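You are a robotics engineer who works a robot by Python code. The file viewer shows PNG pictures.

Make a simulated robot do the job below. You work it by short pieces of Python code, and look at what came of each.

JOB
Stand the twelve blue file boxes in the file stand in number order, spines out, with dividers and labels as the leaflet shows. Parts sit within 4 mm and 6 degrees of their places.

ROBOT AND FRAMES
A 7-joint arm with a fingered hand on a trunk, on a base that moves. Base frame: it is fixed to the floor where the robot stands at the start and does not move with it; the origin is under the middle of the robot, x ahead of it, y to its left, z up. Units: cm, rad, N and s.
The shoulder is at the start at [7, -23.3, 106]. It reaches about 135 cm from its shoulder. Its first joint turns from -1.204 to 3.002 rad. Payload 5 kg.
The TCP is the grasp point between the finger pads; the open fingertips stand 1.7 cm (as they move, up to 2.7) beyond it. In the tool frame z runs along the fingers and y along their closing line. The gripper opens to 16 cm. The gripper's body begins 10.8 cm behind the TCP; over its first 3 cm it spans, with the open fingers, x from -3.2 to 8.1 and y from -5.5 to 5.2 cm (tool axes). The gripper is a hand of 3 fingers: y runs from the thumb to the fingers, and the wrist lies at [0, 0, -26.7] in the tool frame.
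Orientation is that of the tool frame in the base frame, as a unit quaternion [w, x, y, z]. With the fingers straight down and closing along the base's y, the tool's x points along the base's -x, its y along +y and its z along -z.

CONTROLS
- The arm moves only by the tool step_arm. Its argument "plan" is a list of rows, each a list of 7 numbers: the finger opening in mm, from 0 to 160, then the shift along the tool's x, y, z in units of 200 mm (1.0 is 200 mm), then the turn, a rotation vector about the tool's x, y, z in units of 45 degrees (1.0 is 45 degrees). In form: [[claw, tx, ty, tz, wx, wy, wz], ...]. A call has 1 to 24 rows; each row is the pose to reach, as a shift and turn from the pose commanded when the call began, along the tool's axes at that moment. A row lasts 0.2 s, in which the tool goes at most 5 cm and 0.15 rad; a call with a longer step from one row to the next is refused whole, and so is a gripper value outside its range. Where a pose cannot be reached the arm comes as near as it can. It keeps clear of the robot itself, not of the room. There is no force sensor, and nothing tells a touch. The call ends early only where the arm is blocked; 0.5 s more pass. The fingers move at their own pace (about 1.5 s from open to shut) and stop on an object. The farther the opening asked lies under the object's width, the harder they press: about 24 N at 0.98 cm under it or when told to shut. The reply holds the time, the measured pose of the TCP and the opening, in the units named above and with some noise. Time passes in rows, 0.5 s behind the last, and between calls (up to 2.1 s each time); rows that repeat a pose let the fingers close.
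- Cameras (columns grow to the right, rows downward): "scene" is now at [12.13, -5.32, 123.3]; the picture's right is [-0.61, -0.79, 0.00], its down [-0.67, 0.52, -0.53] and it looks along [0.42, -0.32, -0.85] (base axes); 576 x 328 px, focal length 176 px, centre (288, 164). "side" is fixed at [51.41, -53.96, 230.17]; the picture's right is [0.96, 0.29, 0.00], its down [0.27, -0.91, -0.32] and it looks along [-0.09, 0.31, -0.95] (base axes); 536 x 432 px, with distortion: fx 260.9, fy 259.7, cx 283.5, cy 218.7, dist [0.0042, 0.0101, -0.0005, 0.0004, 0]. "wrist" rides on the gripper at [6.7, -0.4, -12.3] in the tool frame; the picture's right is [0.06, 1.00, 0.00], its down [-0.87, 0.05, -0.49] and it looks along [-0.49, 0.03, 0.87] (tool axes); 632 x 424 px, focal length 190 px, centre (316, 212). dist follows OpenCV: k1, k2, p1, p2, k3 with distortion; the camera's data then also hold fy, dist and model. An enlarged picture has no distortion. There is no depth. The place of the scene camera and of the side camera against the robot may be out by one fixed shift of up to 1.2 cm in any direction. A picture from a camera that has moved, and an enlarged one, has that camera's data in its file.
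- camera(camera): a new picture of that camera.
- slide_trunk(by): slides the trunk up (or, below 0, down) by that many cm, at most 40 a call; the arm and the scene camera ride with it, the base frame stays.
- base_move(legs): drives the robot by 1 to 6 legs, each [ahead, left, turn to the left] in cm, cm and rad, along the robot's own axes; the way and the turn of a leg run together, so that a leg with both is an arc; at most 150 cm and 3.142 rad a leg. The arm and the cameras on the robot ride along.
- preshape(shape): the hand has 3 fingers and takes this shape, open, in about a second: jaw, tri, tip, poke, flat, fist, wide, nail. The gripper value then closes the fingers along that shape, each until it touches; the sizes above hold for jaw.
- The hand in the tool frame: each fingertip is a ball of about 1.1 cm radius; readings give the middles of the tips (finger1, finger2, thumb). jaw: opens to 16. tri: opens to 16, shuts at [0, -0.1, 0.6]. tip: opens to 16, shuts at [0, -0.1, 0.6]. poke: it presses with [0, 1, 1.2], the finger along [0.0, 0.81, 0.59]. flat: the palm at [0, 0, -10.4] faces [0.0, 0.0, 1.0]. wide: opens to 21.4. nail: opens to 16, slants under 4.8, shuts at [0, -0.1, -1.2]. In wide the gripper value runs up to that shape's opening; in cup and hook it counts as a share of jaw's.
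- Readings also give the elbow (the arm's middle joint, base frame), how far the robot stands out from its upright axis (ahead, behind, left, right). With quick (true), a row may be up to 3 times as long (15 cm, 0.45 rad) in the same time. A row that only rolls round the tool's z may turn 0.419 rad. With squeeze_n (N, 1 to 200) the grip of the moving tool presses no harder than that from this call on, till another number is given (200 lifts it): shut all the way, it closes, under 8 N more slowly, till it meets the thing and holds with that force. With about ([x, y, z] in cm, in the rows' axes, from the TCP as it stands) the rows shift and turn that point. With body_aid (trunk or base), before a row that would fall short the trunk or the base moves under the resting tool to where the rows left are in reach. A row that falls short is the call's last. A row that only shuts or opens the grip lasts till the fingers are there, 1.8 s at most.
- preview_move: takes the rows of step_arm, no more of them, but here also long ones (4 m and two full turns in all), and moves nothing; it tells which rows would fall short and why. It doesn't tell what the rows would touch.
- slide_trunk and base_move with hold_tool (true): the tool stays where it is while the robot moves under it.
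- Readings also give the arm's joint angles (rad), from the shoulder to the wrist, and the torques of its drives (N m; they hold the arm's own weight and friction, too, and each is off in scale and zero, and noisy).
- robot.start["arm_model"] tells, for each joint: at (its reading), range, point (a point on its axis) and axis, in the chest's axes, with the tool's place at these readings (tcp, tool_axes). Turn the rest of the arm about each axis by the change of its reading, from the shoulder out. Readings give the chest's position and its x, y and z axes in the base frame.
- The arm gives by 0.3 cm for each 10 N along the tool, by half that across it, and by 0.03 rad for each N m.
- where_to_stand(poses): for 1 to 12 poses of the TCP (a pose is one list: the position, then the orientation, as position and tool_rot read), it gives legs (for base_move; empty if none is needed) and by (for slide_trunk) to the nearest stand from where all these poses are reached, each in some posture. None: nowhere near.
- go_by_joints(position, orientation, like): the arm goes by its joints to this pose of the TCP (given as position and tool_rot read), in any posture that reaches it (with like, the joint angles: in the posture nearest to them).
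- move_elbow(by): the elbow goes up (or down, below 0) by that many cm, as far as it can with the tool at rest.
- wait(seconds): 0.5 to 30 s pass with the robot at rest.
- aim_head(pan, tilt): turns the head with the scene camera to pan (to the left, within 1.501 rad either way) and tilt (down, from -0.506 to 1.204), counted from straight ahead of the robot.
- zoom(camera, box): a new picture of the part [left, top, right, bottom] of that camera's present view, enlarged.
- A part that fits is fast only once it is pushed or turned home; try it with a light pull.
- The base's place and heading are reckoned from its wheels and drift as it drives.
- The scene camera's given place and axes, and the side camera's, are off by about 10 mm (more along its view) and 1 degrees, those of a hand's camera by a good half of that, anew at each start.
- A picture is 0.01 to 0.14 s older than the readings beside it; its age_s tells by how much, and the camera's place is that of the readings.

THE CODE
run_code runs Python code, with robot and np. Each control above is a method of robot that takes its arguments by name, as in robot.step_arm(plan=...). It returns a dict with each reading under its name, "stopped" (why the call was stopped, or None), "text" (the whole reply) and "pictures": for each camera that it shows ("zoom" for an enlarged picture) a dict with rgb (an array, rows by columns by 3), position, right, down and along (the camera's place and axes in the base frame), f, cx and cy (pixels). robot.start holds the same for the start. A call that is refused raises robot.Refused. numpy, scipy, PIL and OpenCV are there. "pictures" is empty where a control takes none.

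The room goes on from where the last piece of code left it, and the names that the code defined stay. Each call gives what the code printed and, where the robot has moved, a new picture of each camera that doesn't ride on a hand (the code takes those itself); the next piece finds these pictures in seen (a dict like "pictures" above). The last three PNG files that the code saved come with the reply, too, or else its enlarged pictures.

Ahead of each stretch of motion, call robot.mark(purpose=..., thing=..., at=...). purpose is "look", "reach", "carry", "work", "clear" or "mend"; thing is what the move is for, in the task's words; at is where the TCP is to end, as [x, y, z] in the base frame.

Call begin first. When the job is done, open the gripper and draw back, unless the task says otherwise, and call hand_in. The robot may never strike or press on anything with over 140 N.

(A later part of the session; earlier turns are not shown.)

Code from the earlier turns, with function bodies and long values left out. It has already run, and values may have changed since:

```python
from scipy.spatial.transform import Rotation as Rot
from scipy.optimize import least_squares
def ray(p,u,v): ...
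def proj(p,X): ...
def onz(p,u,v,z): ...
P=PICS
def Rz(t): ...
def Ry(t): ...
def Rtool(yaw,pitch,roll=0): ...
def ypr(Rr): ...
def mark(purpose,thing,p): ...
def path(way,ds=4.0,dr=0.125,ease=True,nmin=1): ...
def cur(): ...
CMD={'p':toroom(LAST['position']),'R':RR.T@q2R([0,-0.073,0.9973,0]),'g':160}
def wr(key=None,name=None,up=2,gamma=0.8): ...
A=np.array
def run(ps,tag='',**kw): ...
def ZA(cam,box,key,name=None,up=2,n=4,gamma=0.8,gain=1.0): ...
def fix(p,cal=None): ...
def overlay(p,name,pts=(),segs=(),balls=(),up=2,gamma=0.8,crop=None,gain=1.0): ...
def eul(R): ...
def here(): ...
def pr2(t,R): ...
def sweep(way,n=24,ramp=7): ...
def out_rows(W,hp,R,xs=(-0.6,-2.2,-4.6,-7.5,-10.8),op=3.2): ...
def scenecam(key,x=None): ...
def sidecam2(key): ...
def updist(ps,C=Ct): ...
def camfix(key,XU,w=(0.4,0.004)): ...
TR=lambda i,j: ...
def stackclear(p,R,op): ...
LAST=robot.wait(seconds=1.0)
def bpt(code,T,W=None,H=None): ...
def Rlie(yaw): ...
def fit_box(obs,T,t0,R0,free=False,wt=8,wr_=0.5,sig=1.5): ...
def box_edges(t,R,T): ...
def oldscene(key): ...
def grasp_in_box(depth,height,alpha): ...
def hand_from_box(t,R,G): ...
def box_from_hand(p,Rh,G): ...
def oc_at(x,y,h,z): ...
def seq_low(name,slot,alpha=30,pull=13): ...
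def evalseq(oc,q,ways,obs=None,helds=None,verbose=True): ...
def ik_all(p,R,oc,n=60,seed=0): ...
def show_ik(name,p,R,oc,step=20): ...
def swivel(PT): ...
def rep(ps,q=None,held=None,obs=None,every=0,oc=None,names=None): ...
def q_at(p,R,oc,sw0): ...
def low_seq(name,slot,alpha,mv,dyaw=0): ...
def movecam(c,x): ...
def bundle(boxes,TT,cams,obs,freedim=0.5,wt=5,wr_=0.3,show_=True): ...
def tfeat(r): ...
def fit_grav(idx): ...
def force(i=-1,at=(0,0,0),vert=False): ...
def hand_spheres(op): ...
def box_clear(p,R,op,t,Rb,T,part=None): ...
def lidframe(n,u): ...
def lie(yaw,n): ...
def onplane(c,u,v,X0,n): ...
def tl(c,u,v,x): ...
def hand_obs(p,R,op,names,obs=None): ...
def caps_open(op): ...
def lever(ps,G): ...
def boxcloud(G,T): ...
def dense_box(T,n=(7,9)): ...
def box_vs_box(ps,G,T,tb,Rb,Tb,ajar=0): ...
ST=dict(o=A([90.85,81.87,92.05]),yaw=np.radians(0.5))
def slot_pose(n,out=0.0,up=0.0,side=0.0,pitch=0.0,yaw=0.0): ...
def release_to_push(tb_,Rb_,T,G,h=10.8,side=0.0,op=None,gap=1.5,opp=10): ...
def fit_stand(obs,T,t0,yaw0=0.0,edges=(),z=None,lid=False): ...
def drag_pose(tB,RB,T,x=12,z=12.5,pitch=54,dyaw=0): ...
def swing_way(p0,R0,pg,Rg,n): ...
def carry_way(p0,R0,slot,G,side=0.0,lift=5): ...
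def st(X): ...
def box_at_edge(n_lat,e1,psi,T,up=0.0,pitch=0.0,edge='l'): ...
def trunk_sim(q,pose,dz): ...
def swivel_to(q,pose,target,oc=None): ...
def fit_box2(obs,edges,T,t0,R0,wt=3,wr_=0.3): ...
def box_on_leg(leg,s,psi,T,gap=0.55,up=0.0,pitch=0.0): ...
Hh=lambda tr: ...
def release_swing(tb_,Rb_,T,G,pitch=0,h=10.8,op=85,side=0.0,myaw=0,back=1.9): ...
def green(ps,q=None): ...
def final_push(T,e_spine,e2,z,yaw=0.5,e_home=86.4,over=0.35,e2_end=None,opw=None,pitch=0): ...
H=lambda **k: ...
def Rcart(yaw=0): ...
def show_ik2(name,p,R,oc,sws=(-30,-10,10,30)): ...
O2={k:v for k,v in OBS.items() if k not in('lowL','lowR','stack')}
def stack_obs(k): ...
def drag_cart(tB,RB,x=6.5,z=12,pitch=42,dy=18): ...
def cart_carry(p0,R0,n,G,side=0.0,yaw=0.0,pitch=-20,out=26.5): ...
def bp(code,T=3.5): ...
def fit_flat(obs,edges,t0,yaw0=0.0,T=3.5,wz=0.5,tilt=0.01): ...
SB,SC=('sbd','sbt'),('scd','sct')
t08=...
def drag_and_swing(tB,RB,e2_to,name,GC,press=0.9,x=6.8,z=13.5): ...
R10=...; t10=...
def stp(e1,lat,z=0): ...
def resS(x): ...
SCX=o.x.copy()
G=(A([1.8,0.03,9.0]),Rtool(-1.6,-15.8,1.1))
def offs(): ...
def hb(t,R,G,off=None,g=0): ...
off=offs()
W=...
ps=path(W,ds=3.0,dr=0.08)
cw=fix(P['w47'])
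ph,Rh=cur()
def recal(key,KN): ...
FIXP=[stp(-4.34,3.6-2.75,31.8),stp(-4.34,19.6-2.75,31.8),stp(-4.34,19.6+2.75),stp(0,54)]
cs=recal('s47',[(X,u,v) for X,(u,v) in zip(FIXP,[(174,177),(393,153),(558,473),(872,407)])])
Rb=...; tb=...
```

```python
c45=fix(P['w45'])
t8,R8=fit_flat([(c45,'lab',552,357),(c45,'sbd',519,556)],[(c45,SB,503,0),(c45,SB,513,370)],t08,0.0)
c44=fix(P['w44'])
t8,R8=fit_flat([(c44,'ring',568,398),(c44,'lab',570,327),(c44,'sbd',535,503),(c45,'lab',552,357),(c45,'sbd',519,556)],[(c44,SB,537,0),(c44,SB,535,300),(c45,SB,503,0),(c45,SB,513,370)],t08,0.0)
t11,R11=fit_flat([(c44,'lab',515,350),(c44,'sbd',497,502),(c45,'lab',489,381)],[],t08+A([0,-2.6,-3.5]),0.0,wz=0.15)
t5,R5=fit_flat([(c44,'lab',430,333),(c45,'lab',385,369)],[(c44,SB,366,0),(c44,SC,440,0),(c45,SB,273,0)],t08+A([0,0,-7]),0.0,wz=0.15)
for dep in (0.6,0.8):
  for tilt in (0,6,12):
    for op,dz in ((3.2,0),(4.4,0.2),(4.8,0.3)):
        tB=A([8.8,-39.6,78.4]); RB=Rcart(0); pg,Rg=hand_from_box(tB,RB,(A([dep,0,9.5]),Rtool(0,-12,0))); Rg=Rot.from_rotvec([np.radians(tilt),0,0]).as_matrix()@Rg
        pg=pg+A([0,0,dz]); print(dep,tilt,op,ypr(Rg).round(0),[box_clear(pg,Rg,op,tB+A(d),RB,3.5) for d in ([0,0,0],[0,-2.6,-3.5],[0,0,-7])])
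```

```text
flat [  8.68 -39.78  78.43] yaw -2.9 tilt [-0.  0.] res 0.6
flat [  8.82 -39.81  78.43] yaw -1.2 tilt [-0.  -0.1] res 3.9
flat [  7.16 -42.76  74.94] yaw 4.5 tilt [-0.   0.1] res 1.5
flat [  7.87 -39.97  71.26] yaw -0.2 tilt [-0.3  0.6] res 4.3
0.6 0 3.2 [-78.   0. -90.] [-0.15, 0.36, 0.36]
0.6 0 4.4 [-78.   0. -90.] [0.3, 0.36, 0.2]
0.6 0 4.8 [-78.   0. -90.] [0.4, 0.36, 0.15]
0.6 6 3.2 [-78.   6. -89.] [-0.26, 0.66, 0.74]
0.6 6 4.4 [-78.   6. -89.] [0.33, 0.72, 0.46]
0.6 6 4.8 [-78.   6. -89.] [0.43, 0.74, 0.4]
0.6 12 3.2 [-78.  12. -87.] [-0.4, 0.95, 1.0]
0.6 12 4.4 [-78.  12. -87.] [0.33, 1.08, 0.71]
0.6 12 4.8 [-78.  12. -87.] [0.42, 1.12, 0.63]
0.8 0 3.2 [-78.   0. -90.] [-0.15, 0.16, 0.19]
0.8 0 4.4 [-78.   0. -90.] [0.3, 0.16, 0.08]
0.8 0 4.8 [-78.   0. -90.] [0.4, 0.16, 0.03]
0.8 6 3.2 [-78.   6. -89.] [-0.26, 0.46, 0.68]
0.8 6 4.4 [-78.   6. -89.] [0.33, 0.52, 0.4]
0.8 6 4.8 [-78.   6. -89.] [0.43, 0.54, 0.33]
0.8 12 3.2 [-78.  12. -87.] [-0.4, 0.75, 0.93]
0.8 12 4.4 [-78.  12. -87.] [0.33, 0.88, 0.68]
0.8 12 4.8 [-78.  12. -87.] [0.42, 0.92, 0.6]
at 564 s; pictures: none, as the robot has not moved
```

```python
def tiltR(R,deg): return Rot.from_rotvec([np.radians(deg),0,0]).as_matrix()@R
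def direct_pose(tB,RB,dep=0.9,tilt=2,dz=0.25):
    pg,Rg=hand_from_box(tB,RB,(A([dep,0,9.5]),Rtool(0,-12,0))); return pg+A([0,0,dz]),tiltR(Rg,tilt)
def to_cart(p0,R0,g0,pe,Re,ge,back=7):
    p1=p0-A([back,0,0])
    return [(g0,p0,R0),(g0,p1,R0),(ge,A([60,0.55*p0[1]+0.45*pe[1]+8,0.6*p0[2]+0.4*pe[2]+1]),Rtool(-26,-14,-36)),(ge,pe+A([11,8,3]),Rtool(-64,-5,-78)),(ge,pe,Re)]
g0,p0,R0=here()
p1=p0+A([0.45,0.15,-0.6]); R1=Ry(np.radians(-1.0))@R0
pset=path([here(),(0,p1,R1)],ds=0.4)+[(52,p1,R1)]
tB=A([8.8,-39.8,78.43]); RB=Rcart(-0.5); pg,Rg=direct_pose(tB,RB)
pre=pg+A([0,3.8,0])
W=to_cart(p1,R1,62,pre,Rg,48); pc,qk=sweep(W,24,6)
q1=rep(pset,obs=O2); O2['stack']=stack_obs(1)
rep(pc,q=q1,obs=O2,every=3,names=['stack','mid','tray','postR'])
print([box_clear(p,R,g/10,tb+A([0.45,0.15,-0.7]),Rz(ST['yaw']),3.5) for g,p,R in pc[:8]])
```

```text
sweep: max step 6.2 0.151
rows 5 q [ 0.24  0.39  0.31  1.48  0.43 -0.06  1.75] sw 16 marg 0.79 j2 err 0.00 body 12.1 green 35.9 arm 12.4 mid hand 0.6 d4 [3, 1]
rows 24 q [-0.63  0.02  0.87  1.84  1.26 -0.46  0.28] sw 52 marg 0.20 j5 err 0.01 body 4.8 green 33.0 arm 12.6 mid hand 0.2 stack [23, 0]
    {'stack': 0.2, 'mid': 3.0, 'tray': 3.7, 'postR': 37.1}
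    [ 88.  37. 101.] [ -1. -17.   1.] [ 0.23  0.39  0.31  1.49  0.43 -0.06  1.75] [15. 21. 82.] 16
    [ 80.  37. 101.] [ -2. -17.   0.] [ 0.12  0.33  0.3   1.67  0.49 -0.12  1.68] [ 9. 19. 80.] 16
    [69. 27. 98.] [-14. -13. -18.] [-0.07  0.28  0.31  1.88  0.75 -0.19  1.25] [-0. 14. 78.] 19
    [60. 12. 93.] [-26. -14. -36.] [-0.27  0.24  0.39  1.93  0.91 -0.13  0.99] [-9.  8. 79.] 26
    [50. -3. 89.] [-38.  -8. -50.] [-0.43  0.18  0.51  2.01  1.03 -0.23  0.78] [-18.   4.  81.] 34
    [ 40. -17.  85.] [-52.  -5. -65.] [-0.55  0.13  0.64  1.97  1.13 -0.29  0.62] [-24.   1.  83.] 43
    [ 28. -30.  81.] [-66.  -4. -80.] [-0.63  0.08  0.75  1.87  1.22 -0.33  0.47] [-29.   0.  85.] 52
    [ 19. -36.  79.] [-77.   1. -89.] [-0.64  0.03  0.85  1.84  1.26 -0.45  0.31] [-31.   1.  85.] 53
[1.12, 1.13, 1.3, 4.1, 7.35, 10.81, 14.66, 19.43]
at 564 s; pictures: none, as the robot has not moved
```

```python
pre=pg+A([0,4.2,0]); W=to_cart(p1,R1,62,pre,Rg,48); pc,qk=sweep(W,24,6)
mark('carry','file box 10',p1)
pset=[(0,p0+(p1-p0)*0.6,Ry(np.radians(-0.6))@R0),(0,p1,R1),(58,p1,R1)]
if run(pset,'set10'):
    wr('w48'); wr('w48','w48.png')
    mark('reach','file box 08',pre)
    run(pc,'to08',quick=qk)
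    wr('w49'); wr('w49','w49.png'); print(here()[1])
    ZA('scene',[145,85,285,185],'s49','s49.png')
```

```text
sweep: max step 6.2 0.151
set10 t 565.0 stop None room [ 88.15  37.35 100.82] ypr [ -1.26 -16.78   1.21] open 5.96 q [ 0.24  0.39  0.31  1.5   0.43 -0.07  1.74] el [15. 21. 82.] zc 131.85
   model [ 0.24  0.39  0.31  1.48  0.43 -0.06  1.75]
to08 t 570.9 stop None room [ 17.73 -36.3   78.83] ypr [-78.48   2.06 -89.47] open 4.85 q [-0.61 -0.01  0.91  1.86  1.23 -0.44  0.26] el [-32.   5.  84.] zc 132.0
   model [-0.63  0.02  0.87  1.84  1.26 -0.45  0.28]
[ 18.29 -36.58  78.68]
at 571 s; pictures: scene, side, w48.png, w49.png, s49.png
```

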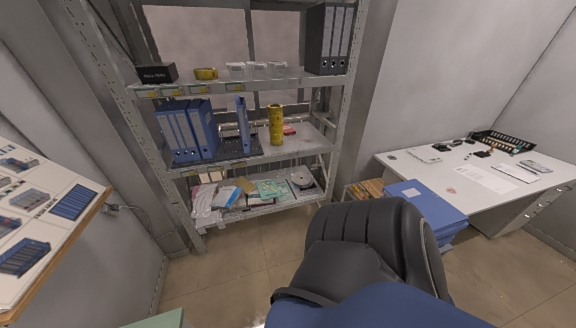

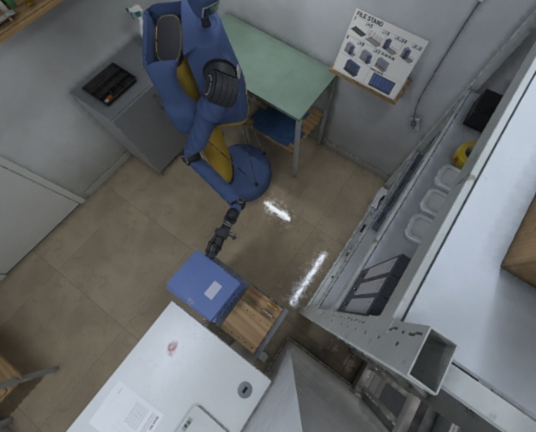

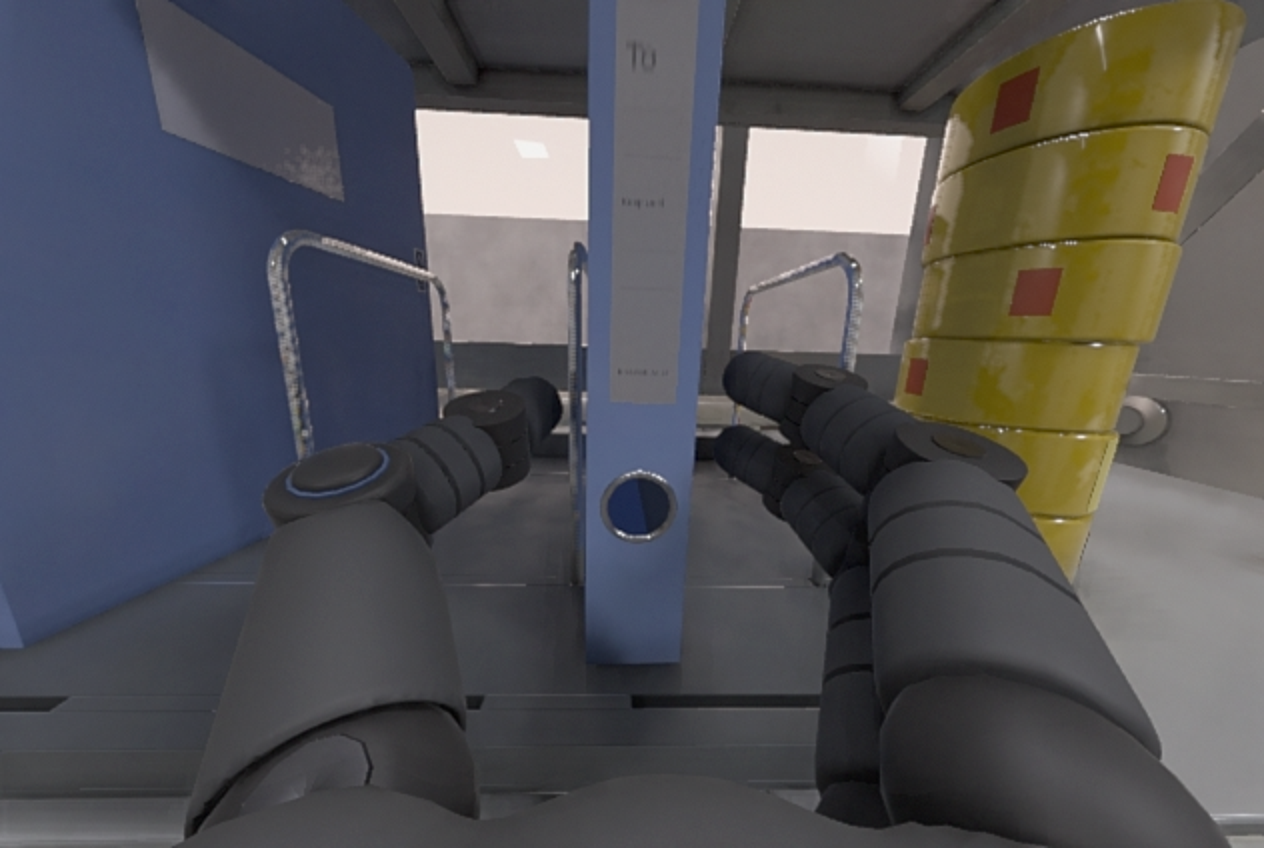

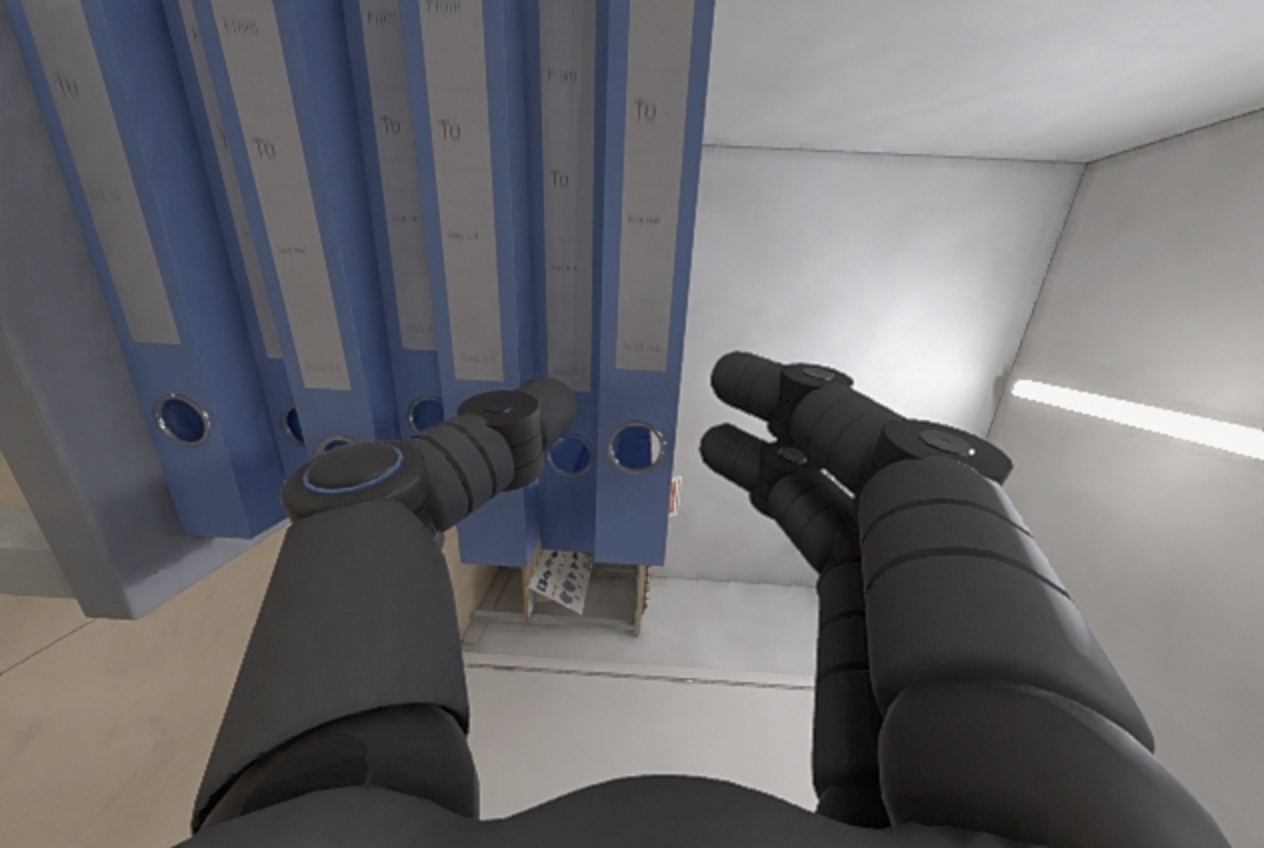

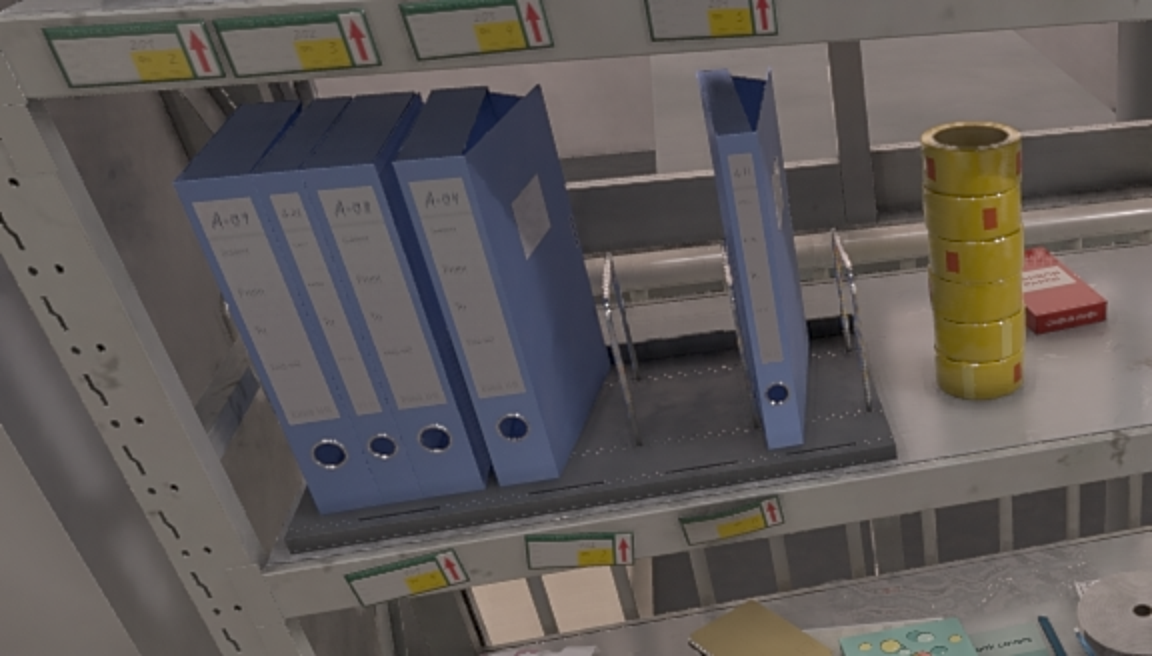

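```python
cw=fix(P['w49'])
t8,R8=fit_flat([(cw,'scd',664,566),(cw,'sbd',593,562),(cw,'ring',636,447),(cw,'lab',640,369)],[(cw,SC,716,0),(cw,SB,609,0),(cw,SB,600,300),(cw,SC,689,300)],A([8.8,-39.8,78.43]),0.0)
t11,R11=fit_flat([(cw,'sbd',541,549),(cw,'ring',569,454),(cw,'lab',568,391)],[(cw,SB,527,0)],t8+A([0,-2.8,-3.5]),0.0,wz=0.15)
t5,R5=fit_flat([(cw,'sbd',462,563),(cw,'scd',527,566),(cw,'lab',479,380)],[(cw,SB,398,0),(cw,SC,505,0)],t8+A([0,0,-7]),0.0,wz=0.15)
overlay(cw,'o49.png',pts=[t+R@bp(c,3.5) for c in ('ring','lab') for t,R in ((t8,R8),(t11,R11),(t5,R5))],segs=[(t+R@bpt(a,3.5),t+R@bpt(b,3.5)) for t,R in ((t8,R8),(t11,R11),(t5,R5)) for a,b in (SB,SC,('sbd','scd'))])
print(offs()[0],eul(offs()[1]))
```

```text
flat [  9.04 -39.34  78.79] yaw 1.0 tilt [0.  0.1] res 1.5
flat [  7.03 -42.76  75.09] yaw 0.2 tilt [-0.   0.2] res 1.3
flat [  8.09 -39.75  71.66] yaw 2.4 tilt [ 0.2 -0.5] res 1.3
[ 0.56 -0.29 -0.15] [-0.01  0.11 -0.13]
at 571 s; pictures: o49.png
```

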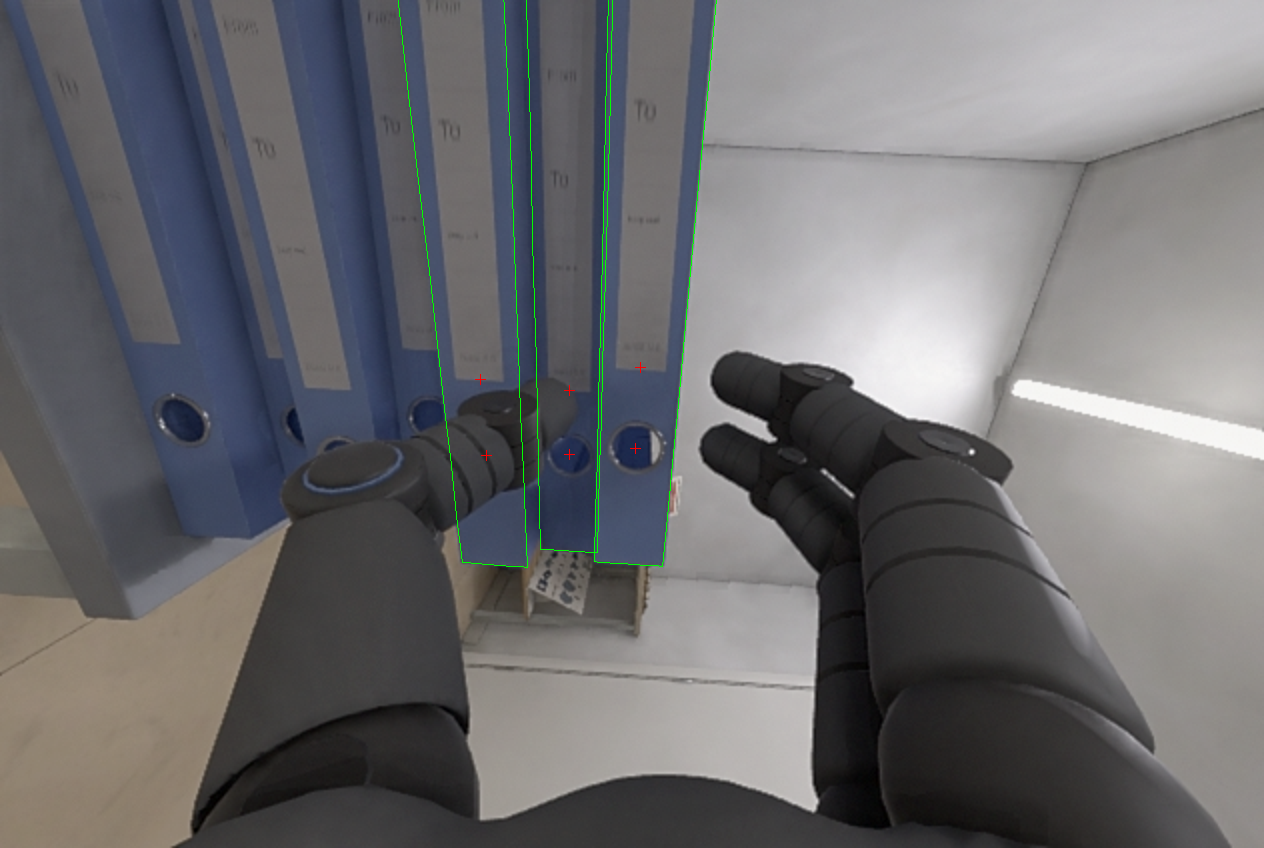

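```python
off=offs(); tB=A([9.0,-39.4,78.72]); RB=Rcart(0.5)
pg,Rg=direct_pose(tB,RB,dep=1.1,tilt=2,dz=0.2)
print([box_clear(pg,Rg,4.5,t,R,3.5) for t,R in ((tB,RB),(t11,R11),(t5,R5))])
ps=path([here(),(45,pg+off[0],Rg)],ds=1.6)+[(0,pg+off[0]-A([0,0,0.1]),Rg)]
mark('reach','file box 08',pg)
run(ps,'pinch08')
wr('w50'); wr('w50','w50.png'); print(force(-1))
```

```text
[0.36, 0.78, -0.02]
pinch08 t 572.4 stop None room [ 18.77 -40.46  79.05] ypr [-77.75   2.13 -89.54] open 3.19 q [-0.63  0.03  0.95  1.8   1.16 -0.46  0.33] el [-31.   2.  85.] zc 132.0
   model [-0.62  0.03  0.94  1.79  1.16 -0.46  0.34]
(array([-0.2, -1.9,  1.4]), array([1.1, 2.5, 0.8]), array([ 5.5,  0.8,  0.2, -0.3, -0.1, -0.4,  0.2]))
at 572 s; pictures: scene, side, w50.png
```

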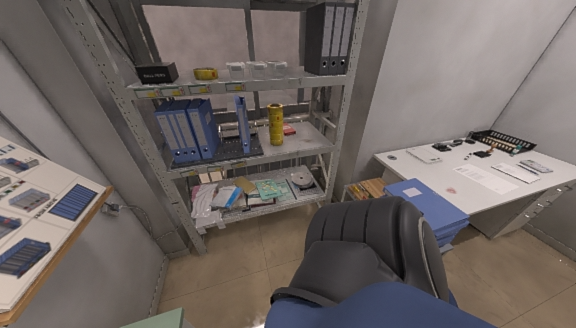

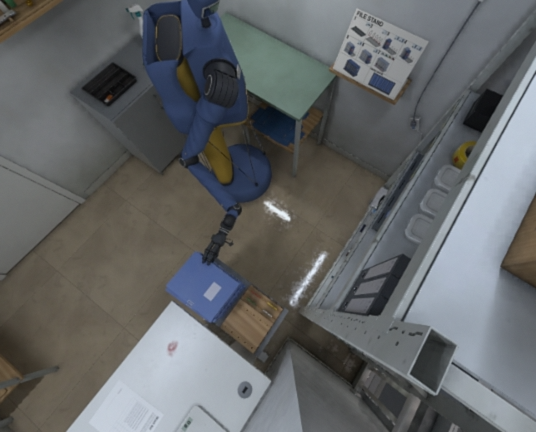

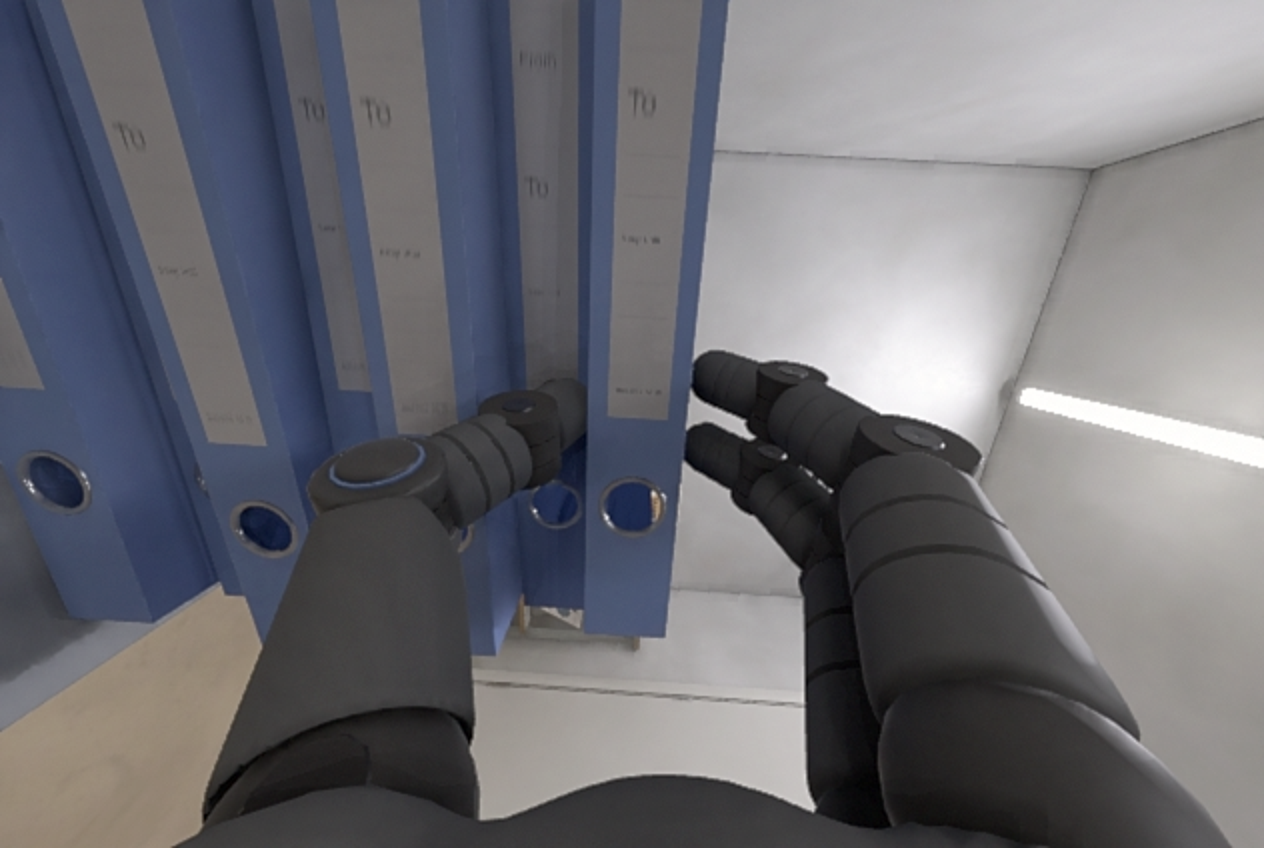

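```python
cw=fix(P['w50'])
t8,R8=fit_flat([(cw,'scd',665,637),(cw,'sbd',583,635),(cw,'ring',633,507),(cw,'lab',638,418)],[(cw,SC,728,0),(cw,SB,595,0),(cw,SB,588,300),(cw,SC,701,300)],tB,0.0)
ph,Rh=cur(); print((ph-t8)@R8, ypr(R8.T@Rh))
t11b,R11b=fit_flat([(cw,'sbd',524,605),(cw,'ring',556,504)],[(cw,SB,497,0)],t8+A([-2,-2.8,-3.5]),0.0,wz=0.15)
t5b,R5b=fit_flat([(cw,'scd',495,655)],[(cw,SB,307,0),(cw,SC,444,0),(cw,SB,362,330),(cw,SC,468,330)],t8+A([-1,0,-7]),0.0,wz=0.15)
print({k:LAST[k] for k in LAST if 'finger' in k or 'thumb' in k or 'tip' in k})
ZA('wrist',[230,150,410,270],'zz','zz.png',up=2,n=2)
```

```text
flat [  8.93 -40.24  78.94] yaw 1.5 tilt [0.3 0.3] res 2.2
[ 0.47 -0.16  9.83] [  1.82 -10.76   0.36]
flat [  7.24 -43.35  75.28] yaw 2.7 tilt [-0.  -0.3] res 0.7
flat [  8.46 -39.26  71.8 ] yaw 0.6 tilt [-0.1  0.4] res 1.5
{'fingertips': [[1.54, 2.51, 0.74], [-1.5, 2.56, 0.68], [0.06, -3.14, 0.45]]}
at 572 s; pictures: zz.png
```

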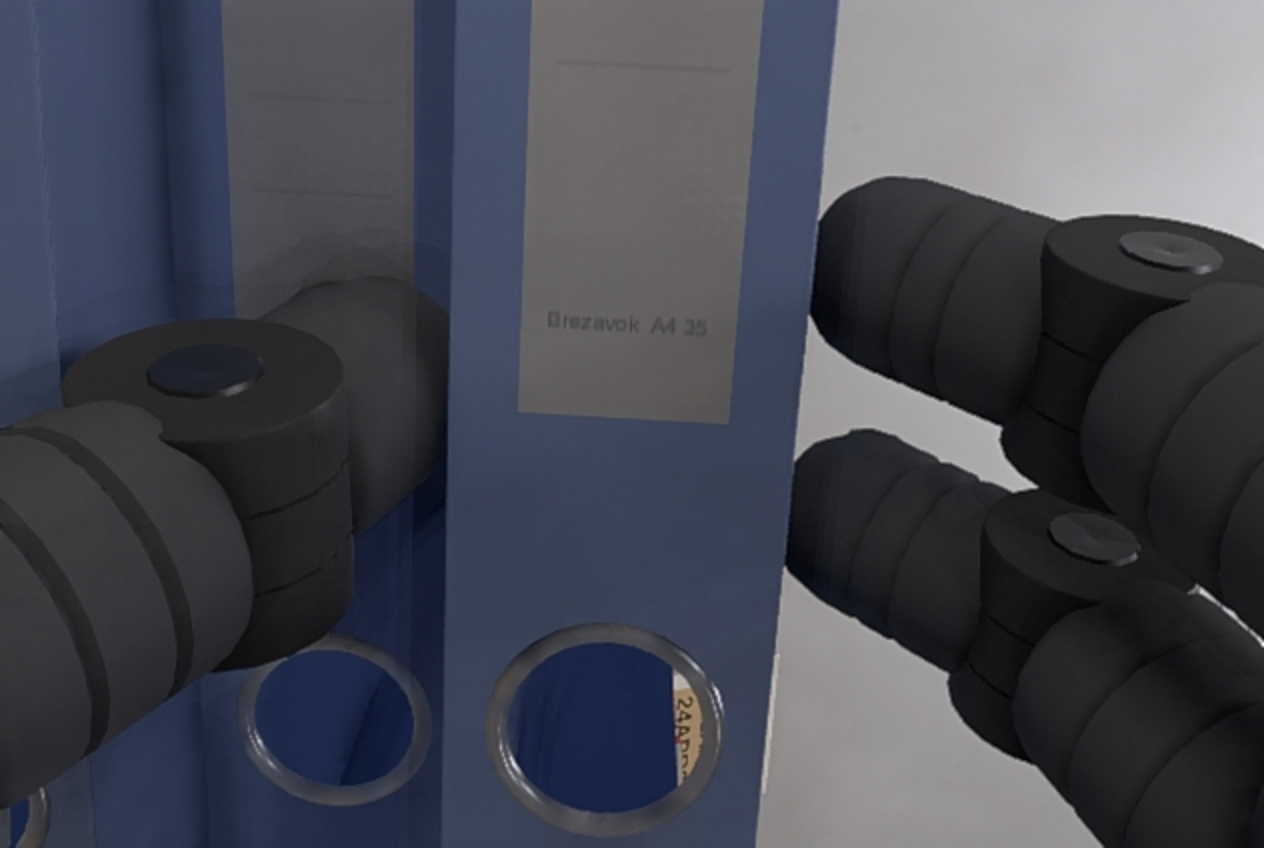

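```python
from scipy.ndimage import gaussian_filter, map_coordinates
def chan(c):
    a=c['rgb'].astype(float)+4; return gaussian_filter(np.log(a[...,2]/a[...,0]),0.6),gaussian_filter(np.log(a.sum(2)),0.6)
def edge_near(c,X0,X1,n=14,win=3.0,mode='col',sign=0,s=(0,1)):
    """sub-pixel edge points (2x px) near the projected 3D line"""
    ch=chan(c); im=ch[0] if mode=='col' else ch[1]; out=[]
    for f in np.linspace(s[0],s[1],n):
        X=X0+(X1-X0)*f; u=proj(c,X)[0]; d=proj(c,X+(X1-X0)*0.01)[0]-u; d/=np.linalg.norm(d); nn=A([-d[1],d[0]])
        if nn[0]<0: nn=-nn
        if not(5<u[0]<c['rgb'].shape[1]-5 and 3<u[1]<c['rgb'].shape[0]-3): continue
        t=np.arange(-win,win+0.01,0.1); pr=0
        for k in (-2,-1,0,1,2):
            pp=u+t[:,None]*nn+k*d; pr=pr+map_coordinates(im,[pp[:,1]-0.5,pp[:,0]-0.5],order=3,mode='nearest')
        g=np.gradient(pr); g=g*sign if sign else abs(g); i=g.argmax()
        if 0<i<len(t)-1: out.append((u+t[i]*nn)*2)
    return A(out)
for key,t,R in (('w45',t10,R10),('w50',t8,R8)):
    c=fix(P[key]); print(key)
    res={}
    for nme,y,sg in (('B',1.75,0),('Lb',1.05,-1),('Lc',-1.05,1),('C',-1.75,-1)):
        E=edge_near(c,t+R@A([0,y,10.6]),t+R@A([0,y,19]),n=8,win=3,sign=sg,mode='lum' if nme=='B' else 'col')
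        Y=[((onplane(c,u/2,v/2,t,R[:,0])-t)@R) for u,v in E]; res[nme]=A(Y); print(nme,A(Y)[:,1].round(2))
```

```text
w45
B [9.72 9.6  9.5  9.37 9.25 9.13 9.   8.87]
Lb [9.42 9.31 9.19 9.07 8.94 8.81 8.67 8.53]
Lc [8.51 8.38 8.24 8.1  7.96 7.81 7.66 7.5 ]
C [8.16 8.03 7.97 7.82 7.67 7.52 7.35 7.19]
w50
B [10.85 10.74 10.6  10.48 10.36 10.22 10.08  9.93]
Lb [10.54 10.43 10.3  10.17 10.04  9.9   9.75  9.6 ]
Lc [9.59 9.46 9.32 9.18 9.02 8.87 8.71 8.55]
C [9.32 9.09 9.04 8.88 8.73 8.57 8.4  8.23]
at 572 s; pictures: none, as the robot has not moved
```

```python
def hit(c,u,v,t,n):
    o,d=ray(c,u/2,v/2); return o+d*((t-o)@n)/(d@n)
for key,t,R in (('w45',t10,R10),('w50',t8,R8)):
    c=fix(P[key]); print(key, ((A(c['position'])-t)@R).round(2))
    res={}
    for nme,y,sg in (('B',1.75,0),('Lb',1.05,-1),('Lc',-1.05,1),('C',-1.75,-1)):
        E=edge_near(c,t+R@A([0,y,10.6]),t+R@A([0,y,19]),n=8,win=3,sign=sg,mode='lum' if nme=='B' else 'col')
        Y=[((hit(c,u,v,t,R[:,0])-t)@R) for u,v in E]; res[nme]=A(Y); print(nme,A(Y)[:,1].round(2))
    print('label width',(res['Lb'][:,1]-res['Lc'][:,1]).round(3),'box',(res['B'][:,1]-res['C'][:,1]).round(2))
```

```text
w45 [-11.56   0.67  13.25]
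B [1.79 1.75 1.76 1.74 1.74 1.74 1.73 1.75]
Lb [1.07 1.07 1.07 1.06 1.05 1.06 1.05 1.04]
Lc [-1.09 -1.1  -1.11 -1.11 -1.1  -1.1  -1.11 -1.1 ]
C [-1.93 -1.9  -1.73 -1.74 -1.74 -1.74 -1.74 -1.74]
label width [2.16 2.17 2.18 2.17 2.15 2.16 2.16 2.14] box [3.71 3.65 3.49 3.48 3.48 3.48 3.48 3.49]
w50 [-12.86   0.03  14.18]
B [1.77 1.78 1.74 1.75 1.76 1.73 1.74 1.72]
Lb [1.07 1.08 1.07 1.06 1.07 1.07 1.06 1.05]
Lc [-1.09 -1.09 -1.08 -1.09 -1.09 -1.09 -1.08 -1.08]
C [-1.71 -1.92 -1.72 -1.72 -1.72 -1.72 -1.72 -1.72]
label width [2.16 2.17 2.15 2.15 2.16 2.15 2.13 2.13] box [3.48 3.7  3.46 3.47 3.48 3.45 3.47 3.44]
at 572 s; pictures: none, as the robot has not moved
```

```python
LW=1.08
def snap(c,t,R,T=3.5,z=(10.6,20),use=('B','Lb','Lc','C','lab','end','ring'),win=3,tilt=0.01,show_=None,wt=3):
    """refine a box pose on sub-pixel edges of its spine: long edges, label edges, label start, bottom end"""
    lw=LW if T<4 else LW*T/3.5
    L={'B':(A([0,T/2,z[0]]),A([0,T/2,z[1]]),'lum',0),'C':(A([0,-T/2,z[0]]),A([0,-T/2,z[1]]),'col',-1),'Lb':(A([0,lw-0.015,z[0]]),A([0,lw-0.015,z[1]]),'col',-1),'Lc':(A([0,-lw-0.015,z[0]]),A([0,-lw-0.015,z[1]]),'col',1),
       'lab':(A([0,-0.7,10.1]),A([0,0.7,10.1]),'col',0),'end':(A([0,-1.2,0]),A([0,1.2,0]),'col',0),'Bl':(A([0,T/2,0.5]),A([0,T/2,4.5]),'col',1),'Cl':(A([0,-T/2,0.5]),A([0,-T/2,4.5]),'col',-1)}
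    t0,R0=t,R
    for it in range(3):
        D=[]
        for k in use:
            if k not in L: continue
            a,b,m,sg=L[k]
            for u,v in edge_near(c,t+R@a,t+R@b,n=4 if k in('lab','end') else 8,win=win if it==0 else 2,mode=m,sign=sg): D.append((k,a,b,u,v))
        def mk(x): return t0+x[:3],Rot.from_rotvec(R0@x[3:]).as_matrix()@R0
        def res(x):
            t_,R_=mk(x); out=[]
            for k,a,b,u,v in D:
                o,d=ray(c,u/2,v/2); n=np.cross(t_+R_@a-o,t_+R_@b-o); out.append(d@n/np.linalg.norm(n)*c['f']*2/max(0.3,d@A(c['along'])))
            return np.r_[A(out)/0.6,x[:3]/wt,x[3]/tilt,x[4]/0.1,x[5]/tilt]
        o=least_squares(res,np.zeros(6),loss='cauchy'); t,R=mk(o.x)
    e=np.abs(o.fun[:-6])*0.6; print('snap',t.round(2),'n',len(D),'med',np.median(e).round(2),'bad',int((e>1.5).sum()))
    if show_: overlay(c,show_,segs=[(t+R@L[k][0],t+R@L[k][1]) for k in use if k in L])
    return t,R
def flatinfo(t,R): return (t+R@A([0,0,9.5])).round(2),eul(R@Rcart(0).T).round(1)
USE=('B','Lb','Lc','C','lab','end','Bl','Cl')
for key,t,R,use in (('w44',A([8.18,-35.04,82.24]),Rcart(-0.7),USE),('w45',t10,Rcart(-0.4),USE),('w44',A([8.84,-40.0,78.35]),Rcart(0),('B','Lb','Lc','lab','end')),('w49',A([9.04,-39.34,78.79]),Rcart(1),USE),('w50',t8,Rcart(1.5),USE),
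     ('w49',t11,Rcart(0),('B','Lb','Lc','end')),('w50',t11b,Rcart(1),('B','Lb','Lc','end')),('w49',t5,Rcart(1),('Lb','Lc','lab','end')),('w50',t5b,Rcart(1),('Lb','Lc','end'))):
    print(key,flatinfo(*snap(fix(P[key]),t,R,use=use)))
```

```text
snap [  8.15 -34.97  82.2 ] n 56 med 0.45 bad 5
w44 (array([ 17.65, -34.9 ,  82.15]), array([0.5, 0.3, 0.4]))
snap [  8.01 -34.94  82.47] n 54 med 0.31 bad 3
w45 (array([ 17.51, -34.97,  82.41]), array([-0.2,  0.4,  0.1]))
snap [  8.93 -39.56  78.57] n 32 med 0.2 bad 1
w44 (array([ 18.42, -39.3 ,  78.59]), array([ 1.6, -0.1,  0.1]))
snap [  8.95 -39.32  78.82] n 52 med 0.22 bad 5
w49 (array([ 18.45, -39.28,  78.78]), array([0.2, 0.2, 0.2]))
snap [  8.86 -40.33  78.95] n 56 med 0.23 bad 7
w50 (array([ 18.36, -40.1 ,  78.89]), array([1.4, 0.3, 0.3]))
snap [  7.79 -41.79  75.32] n 28 med 0.2 bad 1
w49 (array([ 17.28, -41.46,  75.29]), array([ 2. ,  0.2, -0.1]))
snap [  4.69 -46.11  75.04] n 16 med 0.25 bad 2
w50 (array([ 14.1 , -44.76,  75.04]), array([ 8.2, -0. , -0.1]))
snap [  8.07 -39.61  71.67] n 24 med 0.14 bad 1
w49 (array([ 17.56, -39.31,  71.72]), array([ 1.8, -0.3, -0. ]))
snap [  8.28 -39.34  71.75] n 19 med 0.03 bad 1
w50 (array([ 17.78, -39.22,  71.72]), array([0.7, 0.2, 0.1]))
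at 572 s; pictures: none, as the robot has not moved
```

```python
g0,p0,R0=here(); R1=tiltR(R0,-2)
pa=p0+A([0,2.6,-0.05]); pb=pa+A([-0.3,-1.35,-0.05])
mark('mend','file box 08',pb)
ps=path([here(),(0,pa,R0)],ds=1.2)+[(44,pa,R0),(44,pa+(pb-pa)*0.6,tiltR(R0,-1.2)),(44,pb,R1),(0,pb,R1)]
run(ps,'regrip08')
wr('w51'); wr('w51','w51.png'); print(force(-1)); cw=fix(P['w51'])
ph,Rh=cur(); t,R=box_from_hand(ph,Rh,(A([1.8,0,9.5]),Rtool(0,-11,0)))
t8,R8=snap(cw,t,R,use=USE,win=5,show_='o51.png'); print((ph-t8)@R8, ypr(R8.T@Rh))
```

```text
regrip08 t 576.2 stop None room [ 18.41 -39.28  78.82] ypr [-77.84  -0.17 -90.15] open 3.16 q [-0.62  0.02  0.92  1.8   1.2  -0.41  0.31] el [-31.   3.  85.] zc 131.95
   model [-0.61  0.02  0.93  1.79  1.18 -0.4   0.32]
(array([-0.4, -2.7,  0. ]), array([1. , 2.5, 0.8]), array([ 4.9, -0.1, -0.1, -0.7, -0.2,  0.2,  0. ]))
snap [  8.67 -37.54  78.88] n 55 med 0.4 bad 4
[1.84 0.   9.72] [ -0.13 -11.59   0.25]
at 576 s; pictures: scene, side, w51.png, o51.png
```

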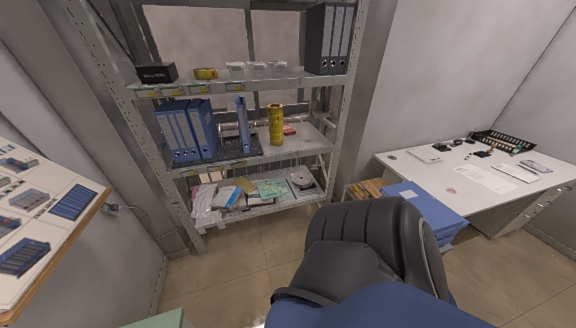

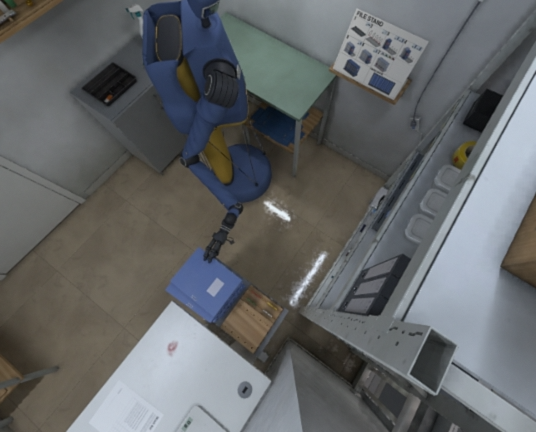

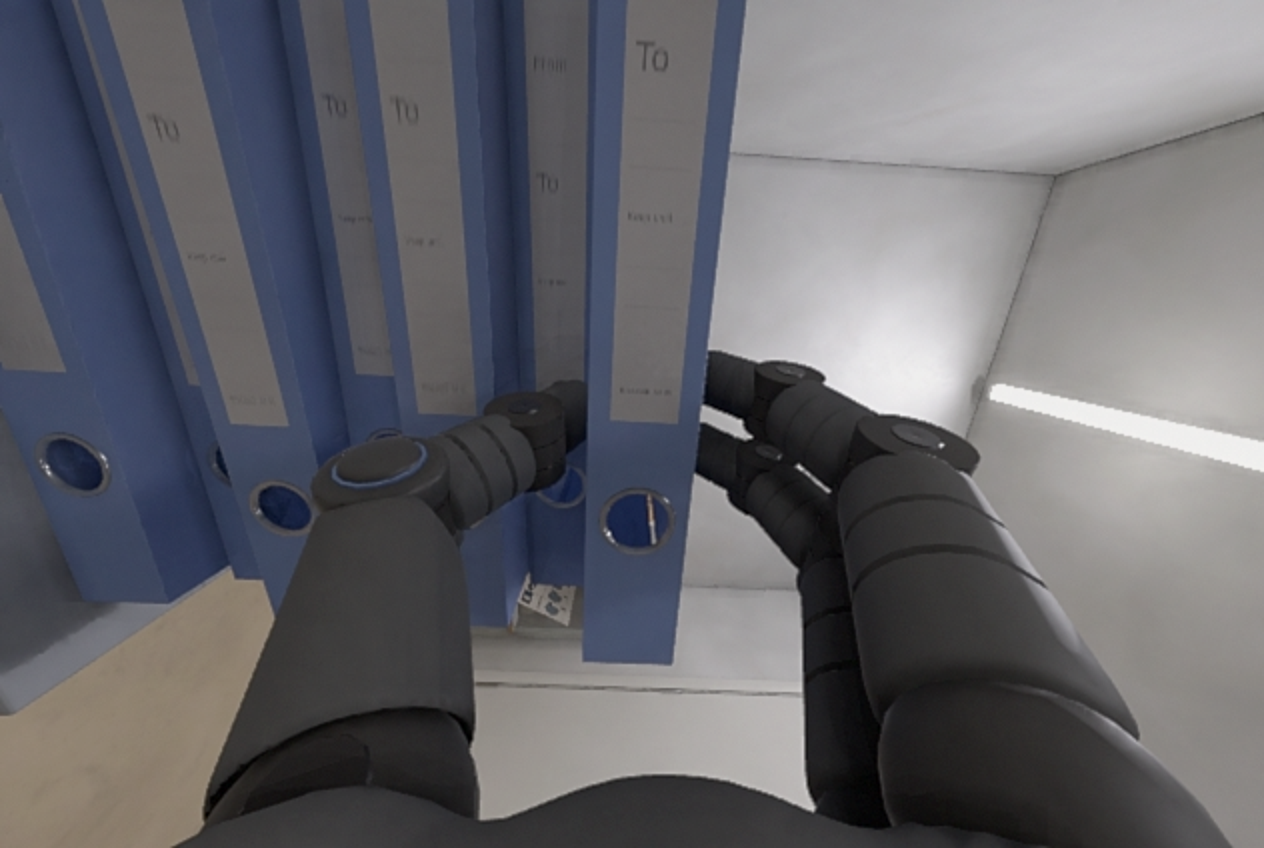

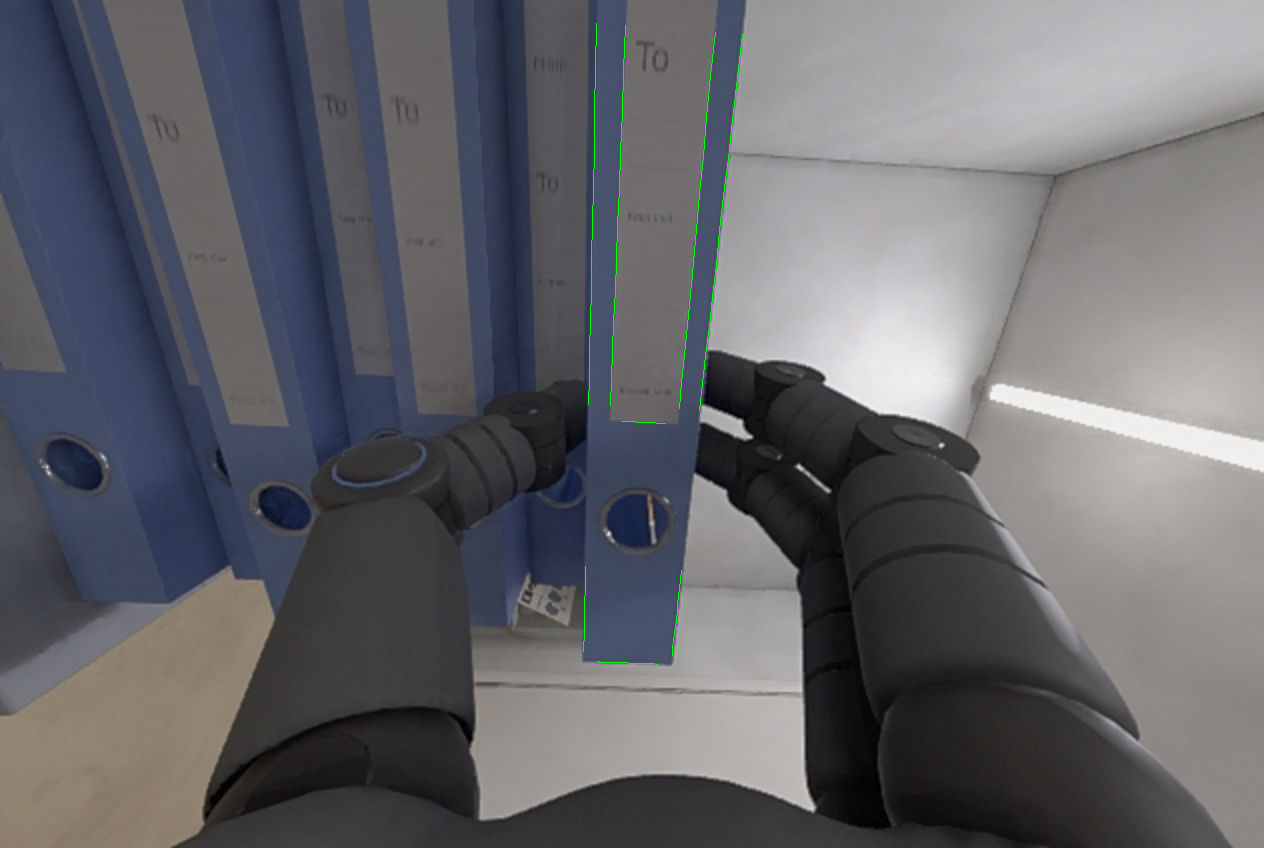

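```python
G=(A([1.84,0,9.7]),Rtool(0,-11.7,0))
g0,p0,R0=here()
way=cart_carry(p0,R0,8,G,side=0,out=25); pc,qk=sweep(way,24,7)
O2['b10']=([85.6,35.5,92],[110,39.3,124])
q2=rep(pc,held=boxcloud(G,3.5),obs={k:v for k,v in O2.items() if k!='stack'},names=['b10','up','mid','d3','d4'])
mark('carry','file box 08',pc[-1][1])
run(pc,'carry08',quick=qk)
wr('w52'); wr('w52','w52.png'); print(here()[1],ypr(here()[2]))
ZA('scene',[145,85,285,185],'s52','s52.png')
cw=fix(P['w52']); ph,Rh=cur(); t,R=box_from_hand(ph,Rh,(G[0]-A([0,0,0.2]),Rtool(-1,-14.5,1)))
tb,Rb=snap(cw,t,R,use=USE,win=4,tilt=0.05); print((ph-tb)@Rb, ypr(Rb.T@Rh))
```

```text
sweep: max step 6.4 0.171
rows 24 q [-0.05  0.16  0.16  1.92  0.61  0.19  1.51] sw 11 marg 0.25 j5 err 0.01 body 4.7 green 22.3 arm 22.3 green hand 1.3 b10 [19, 41]
    {'b10': 1.3, 'up': 6.2, 'mid': 6.6, 'd3': 7.2, 'd4': 6.5}
carry08 t 582.1 stop None room [ 60.14  45.57 103.57] ypr [  0.38 -31.65  -0.16] open 3.09 q [-0.06  0.16  0.15  1.93  0.62  0.19  1.51] el [-4. 20. 77.] zc 131.91
   model [-0.05  0.16  0.16  1.92  0.61  0.19  1.51]
[ 60.24  45.6  103.79] [  0.5 -31.7  -0. ]
snap [60.85 45.68 93.88] n 53 med 0.79 bad 10
[ 1.95 -0.25  9.52] [ -1.68 -15.83   0.46]
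at 582 s; pictures: scene, side, w52.png, s52.png
```

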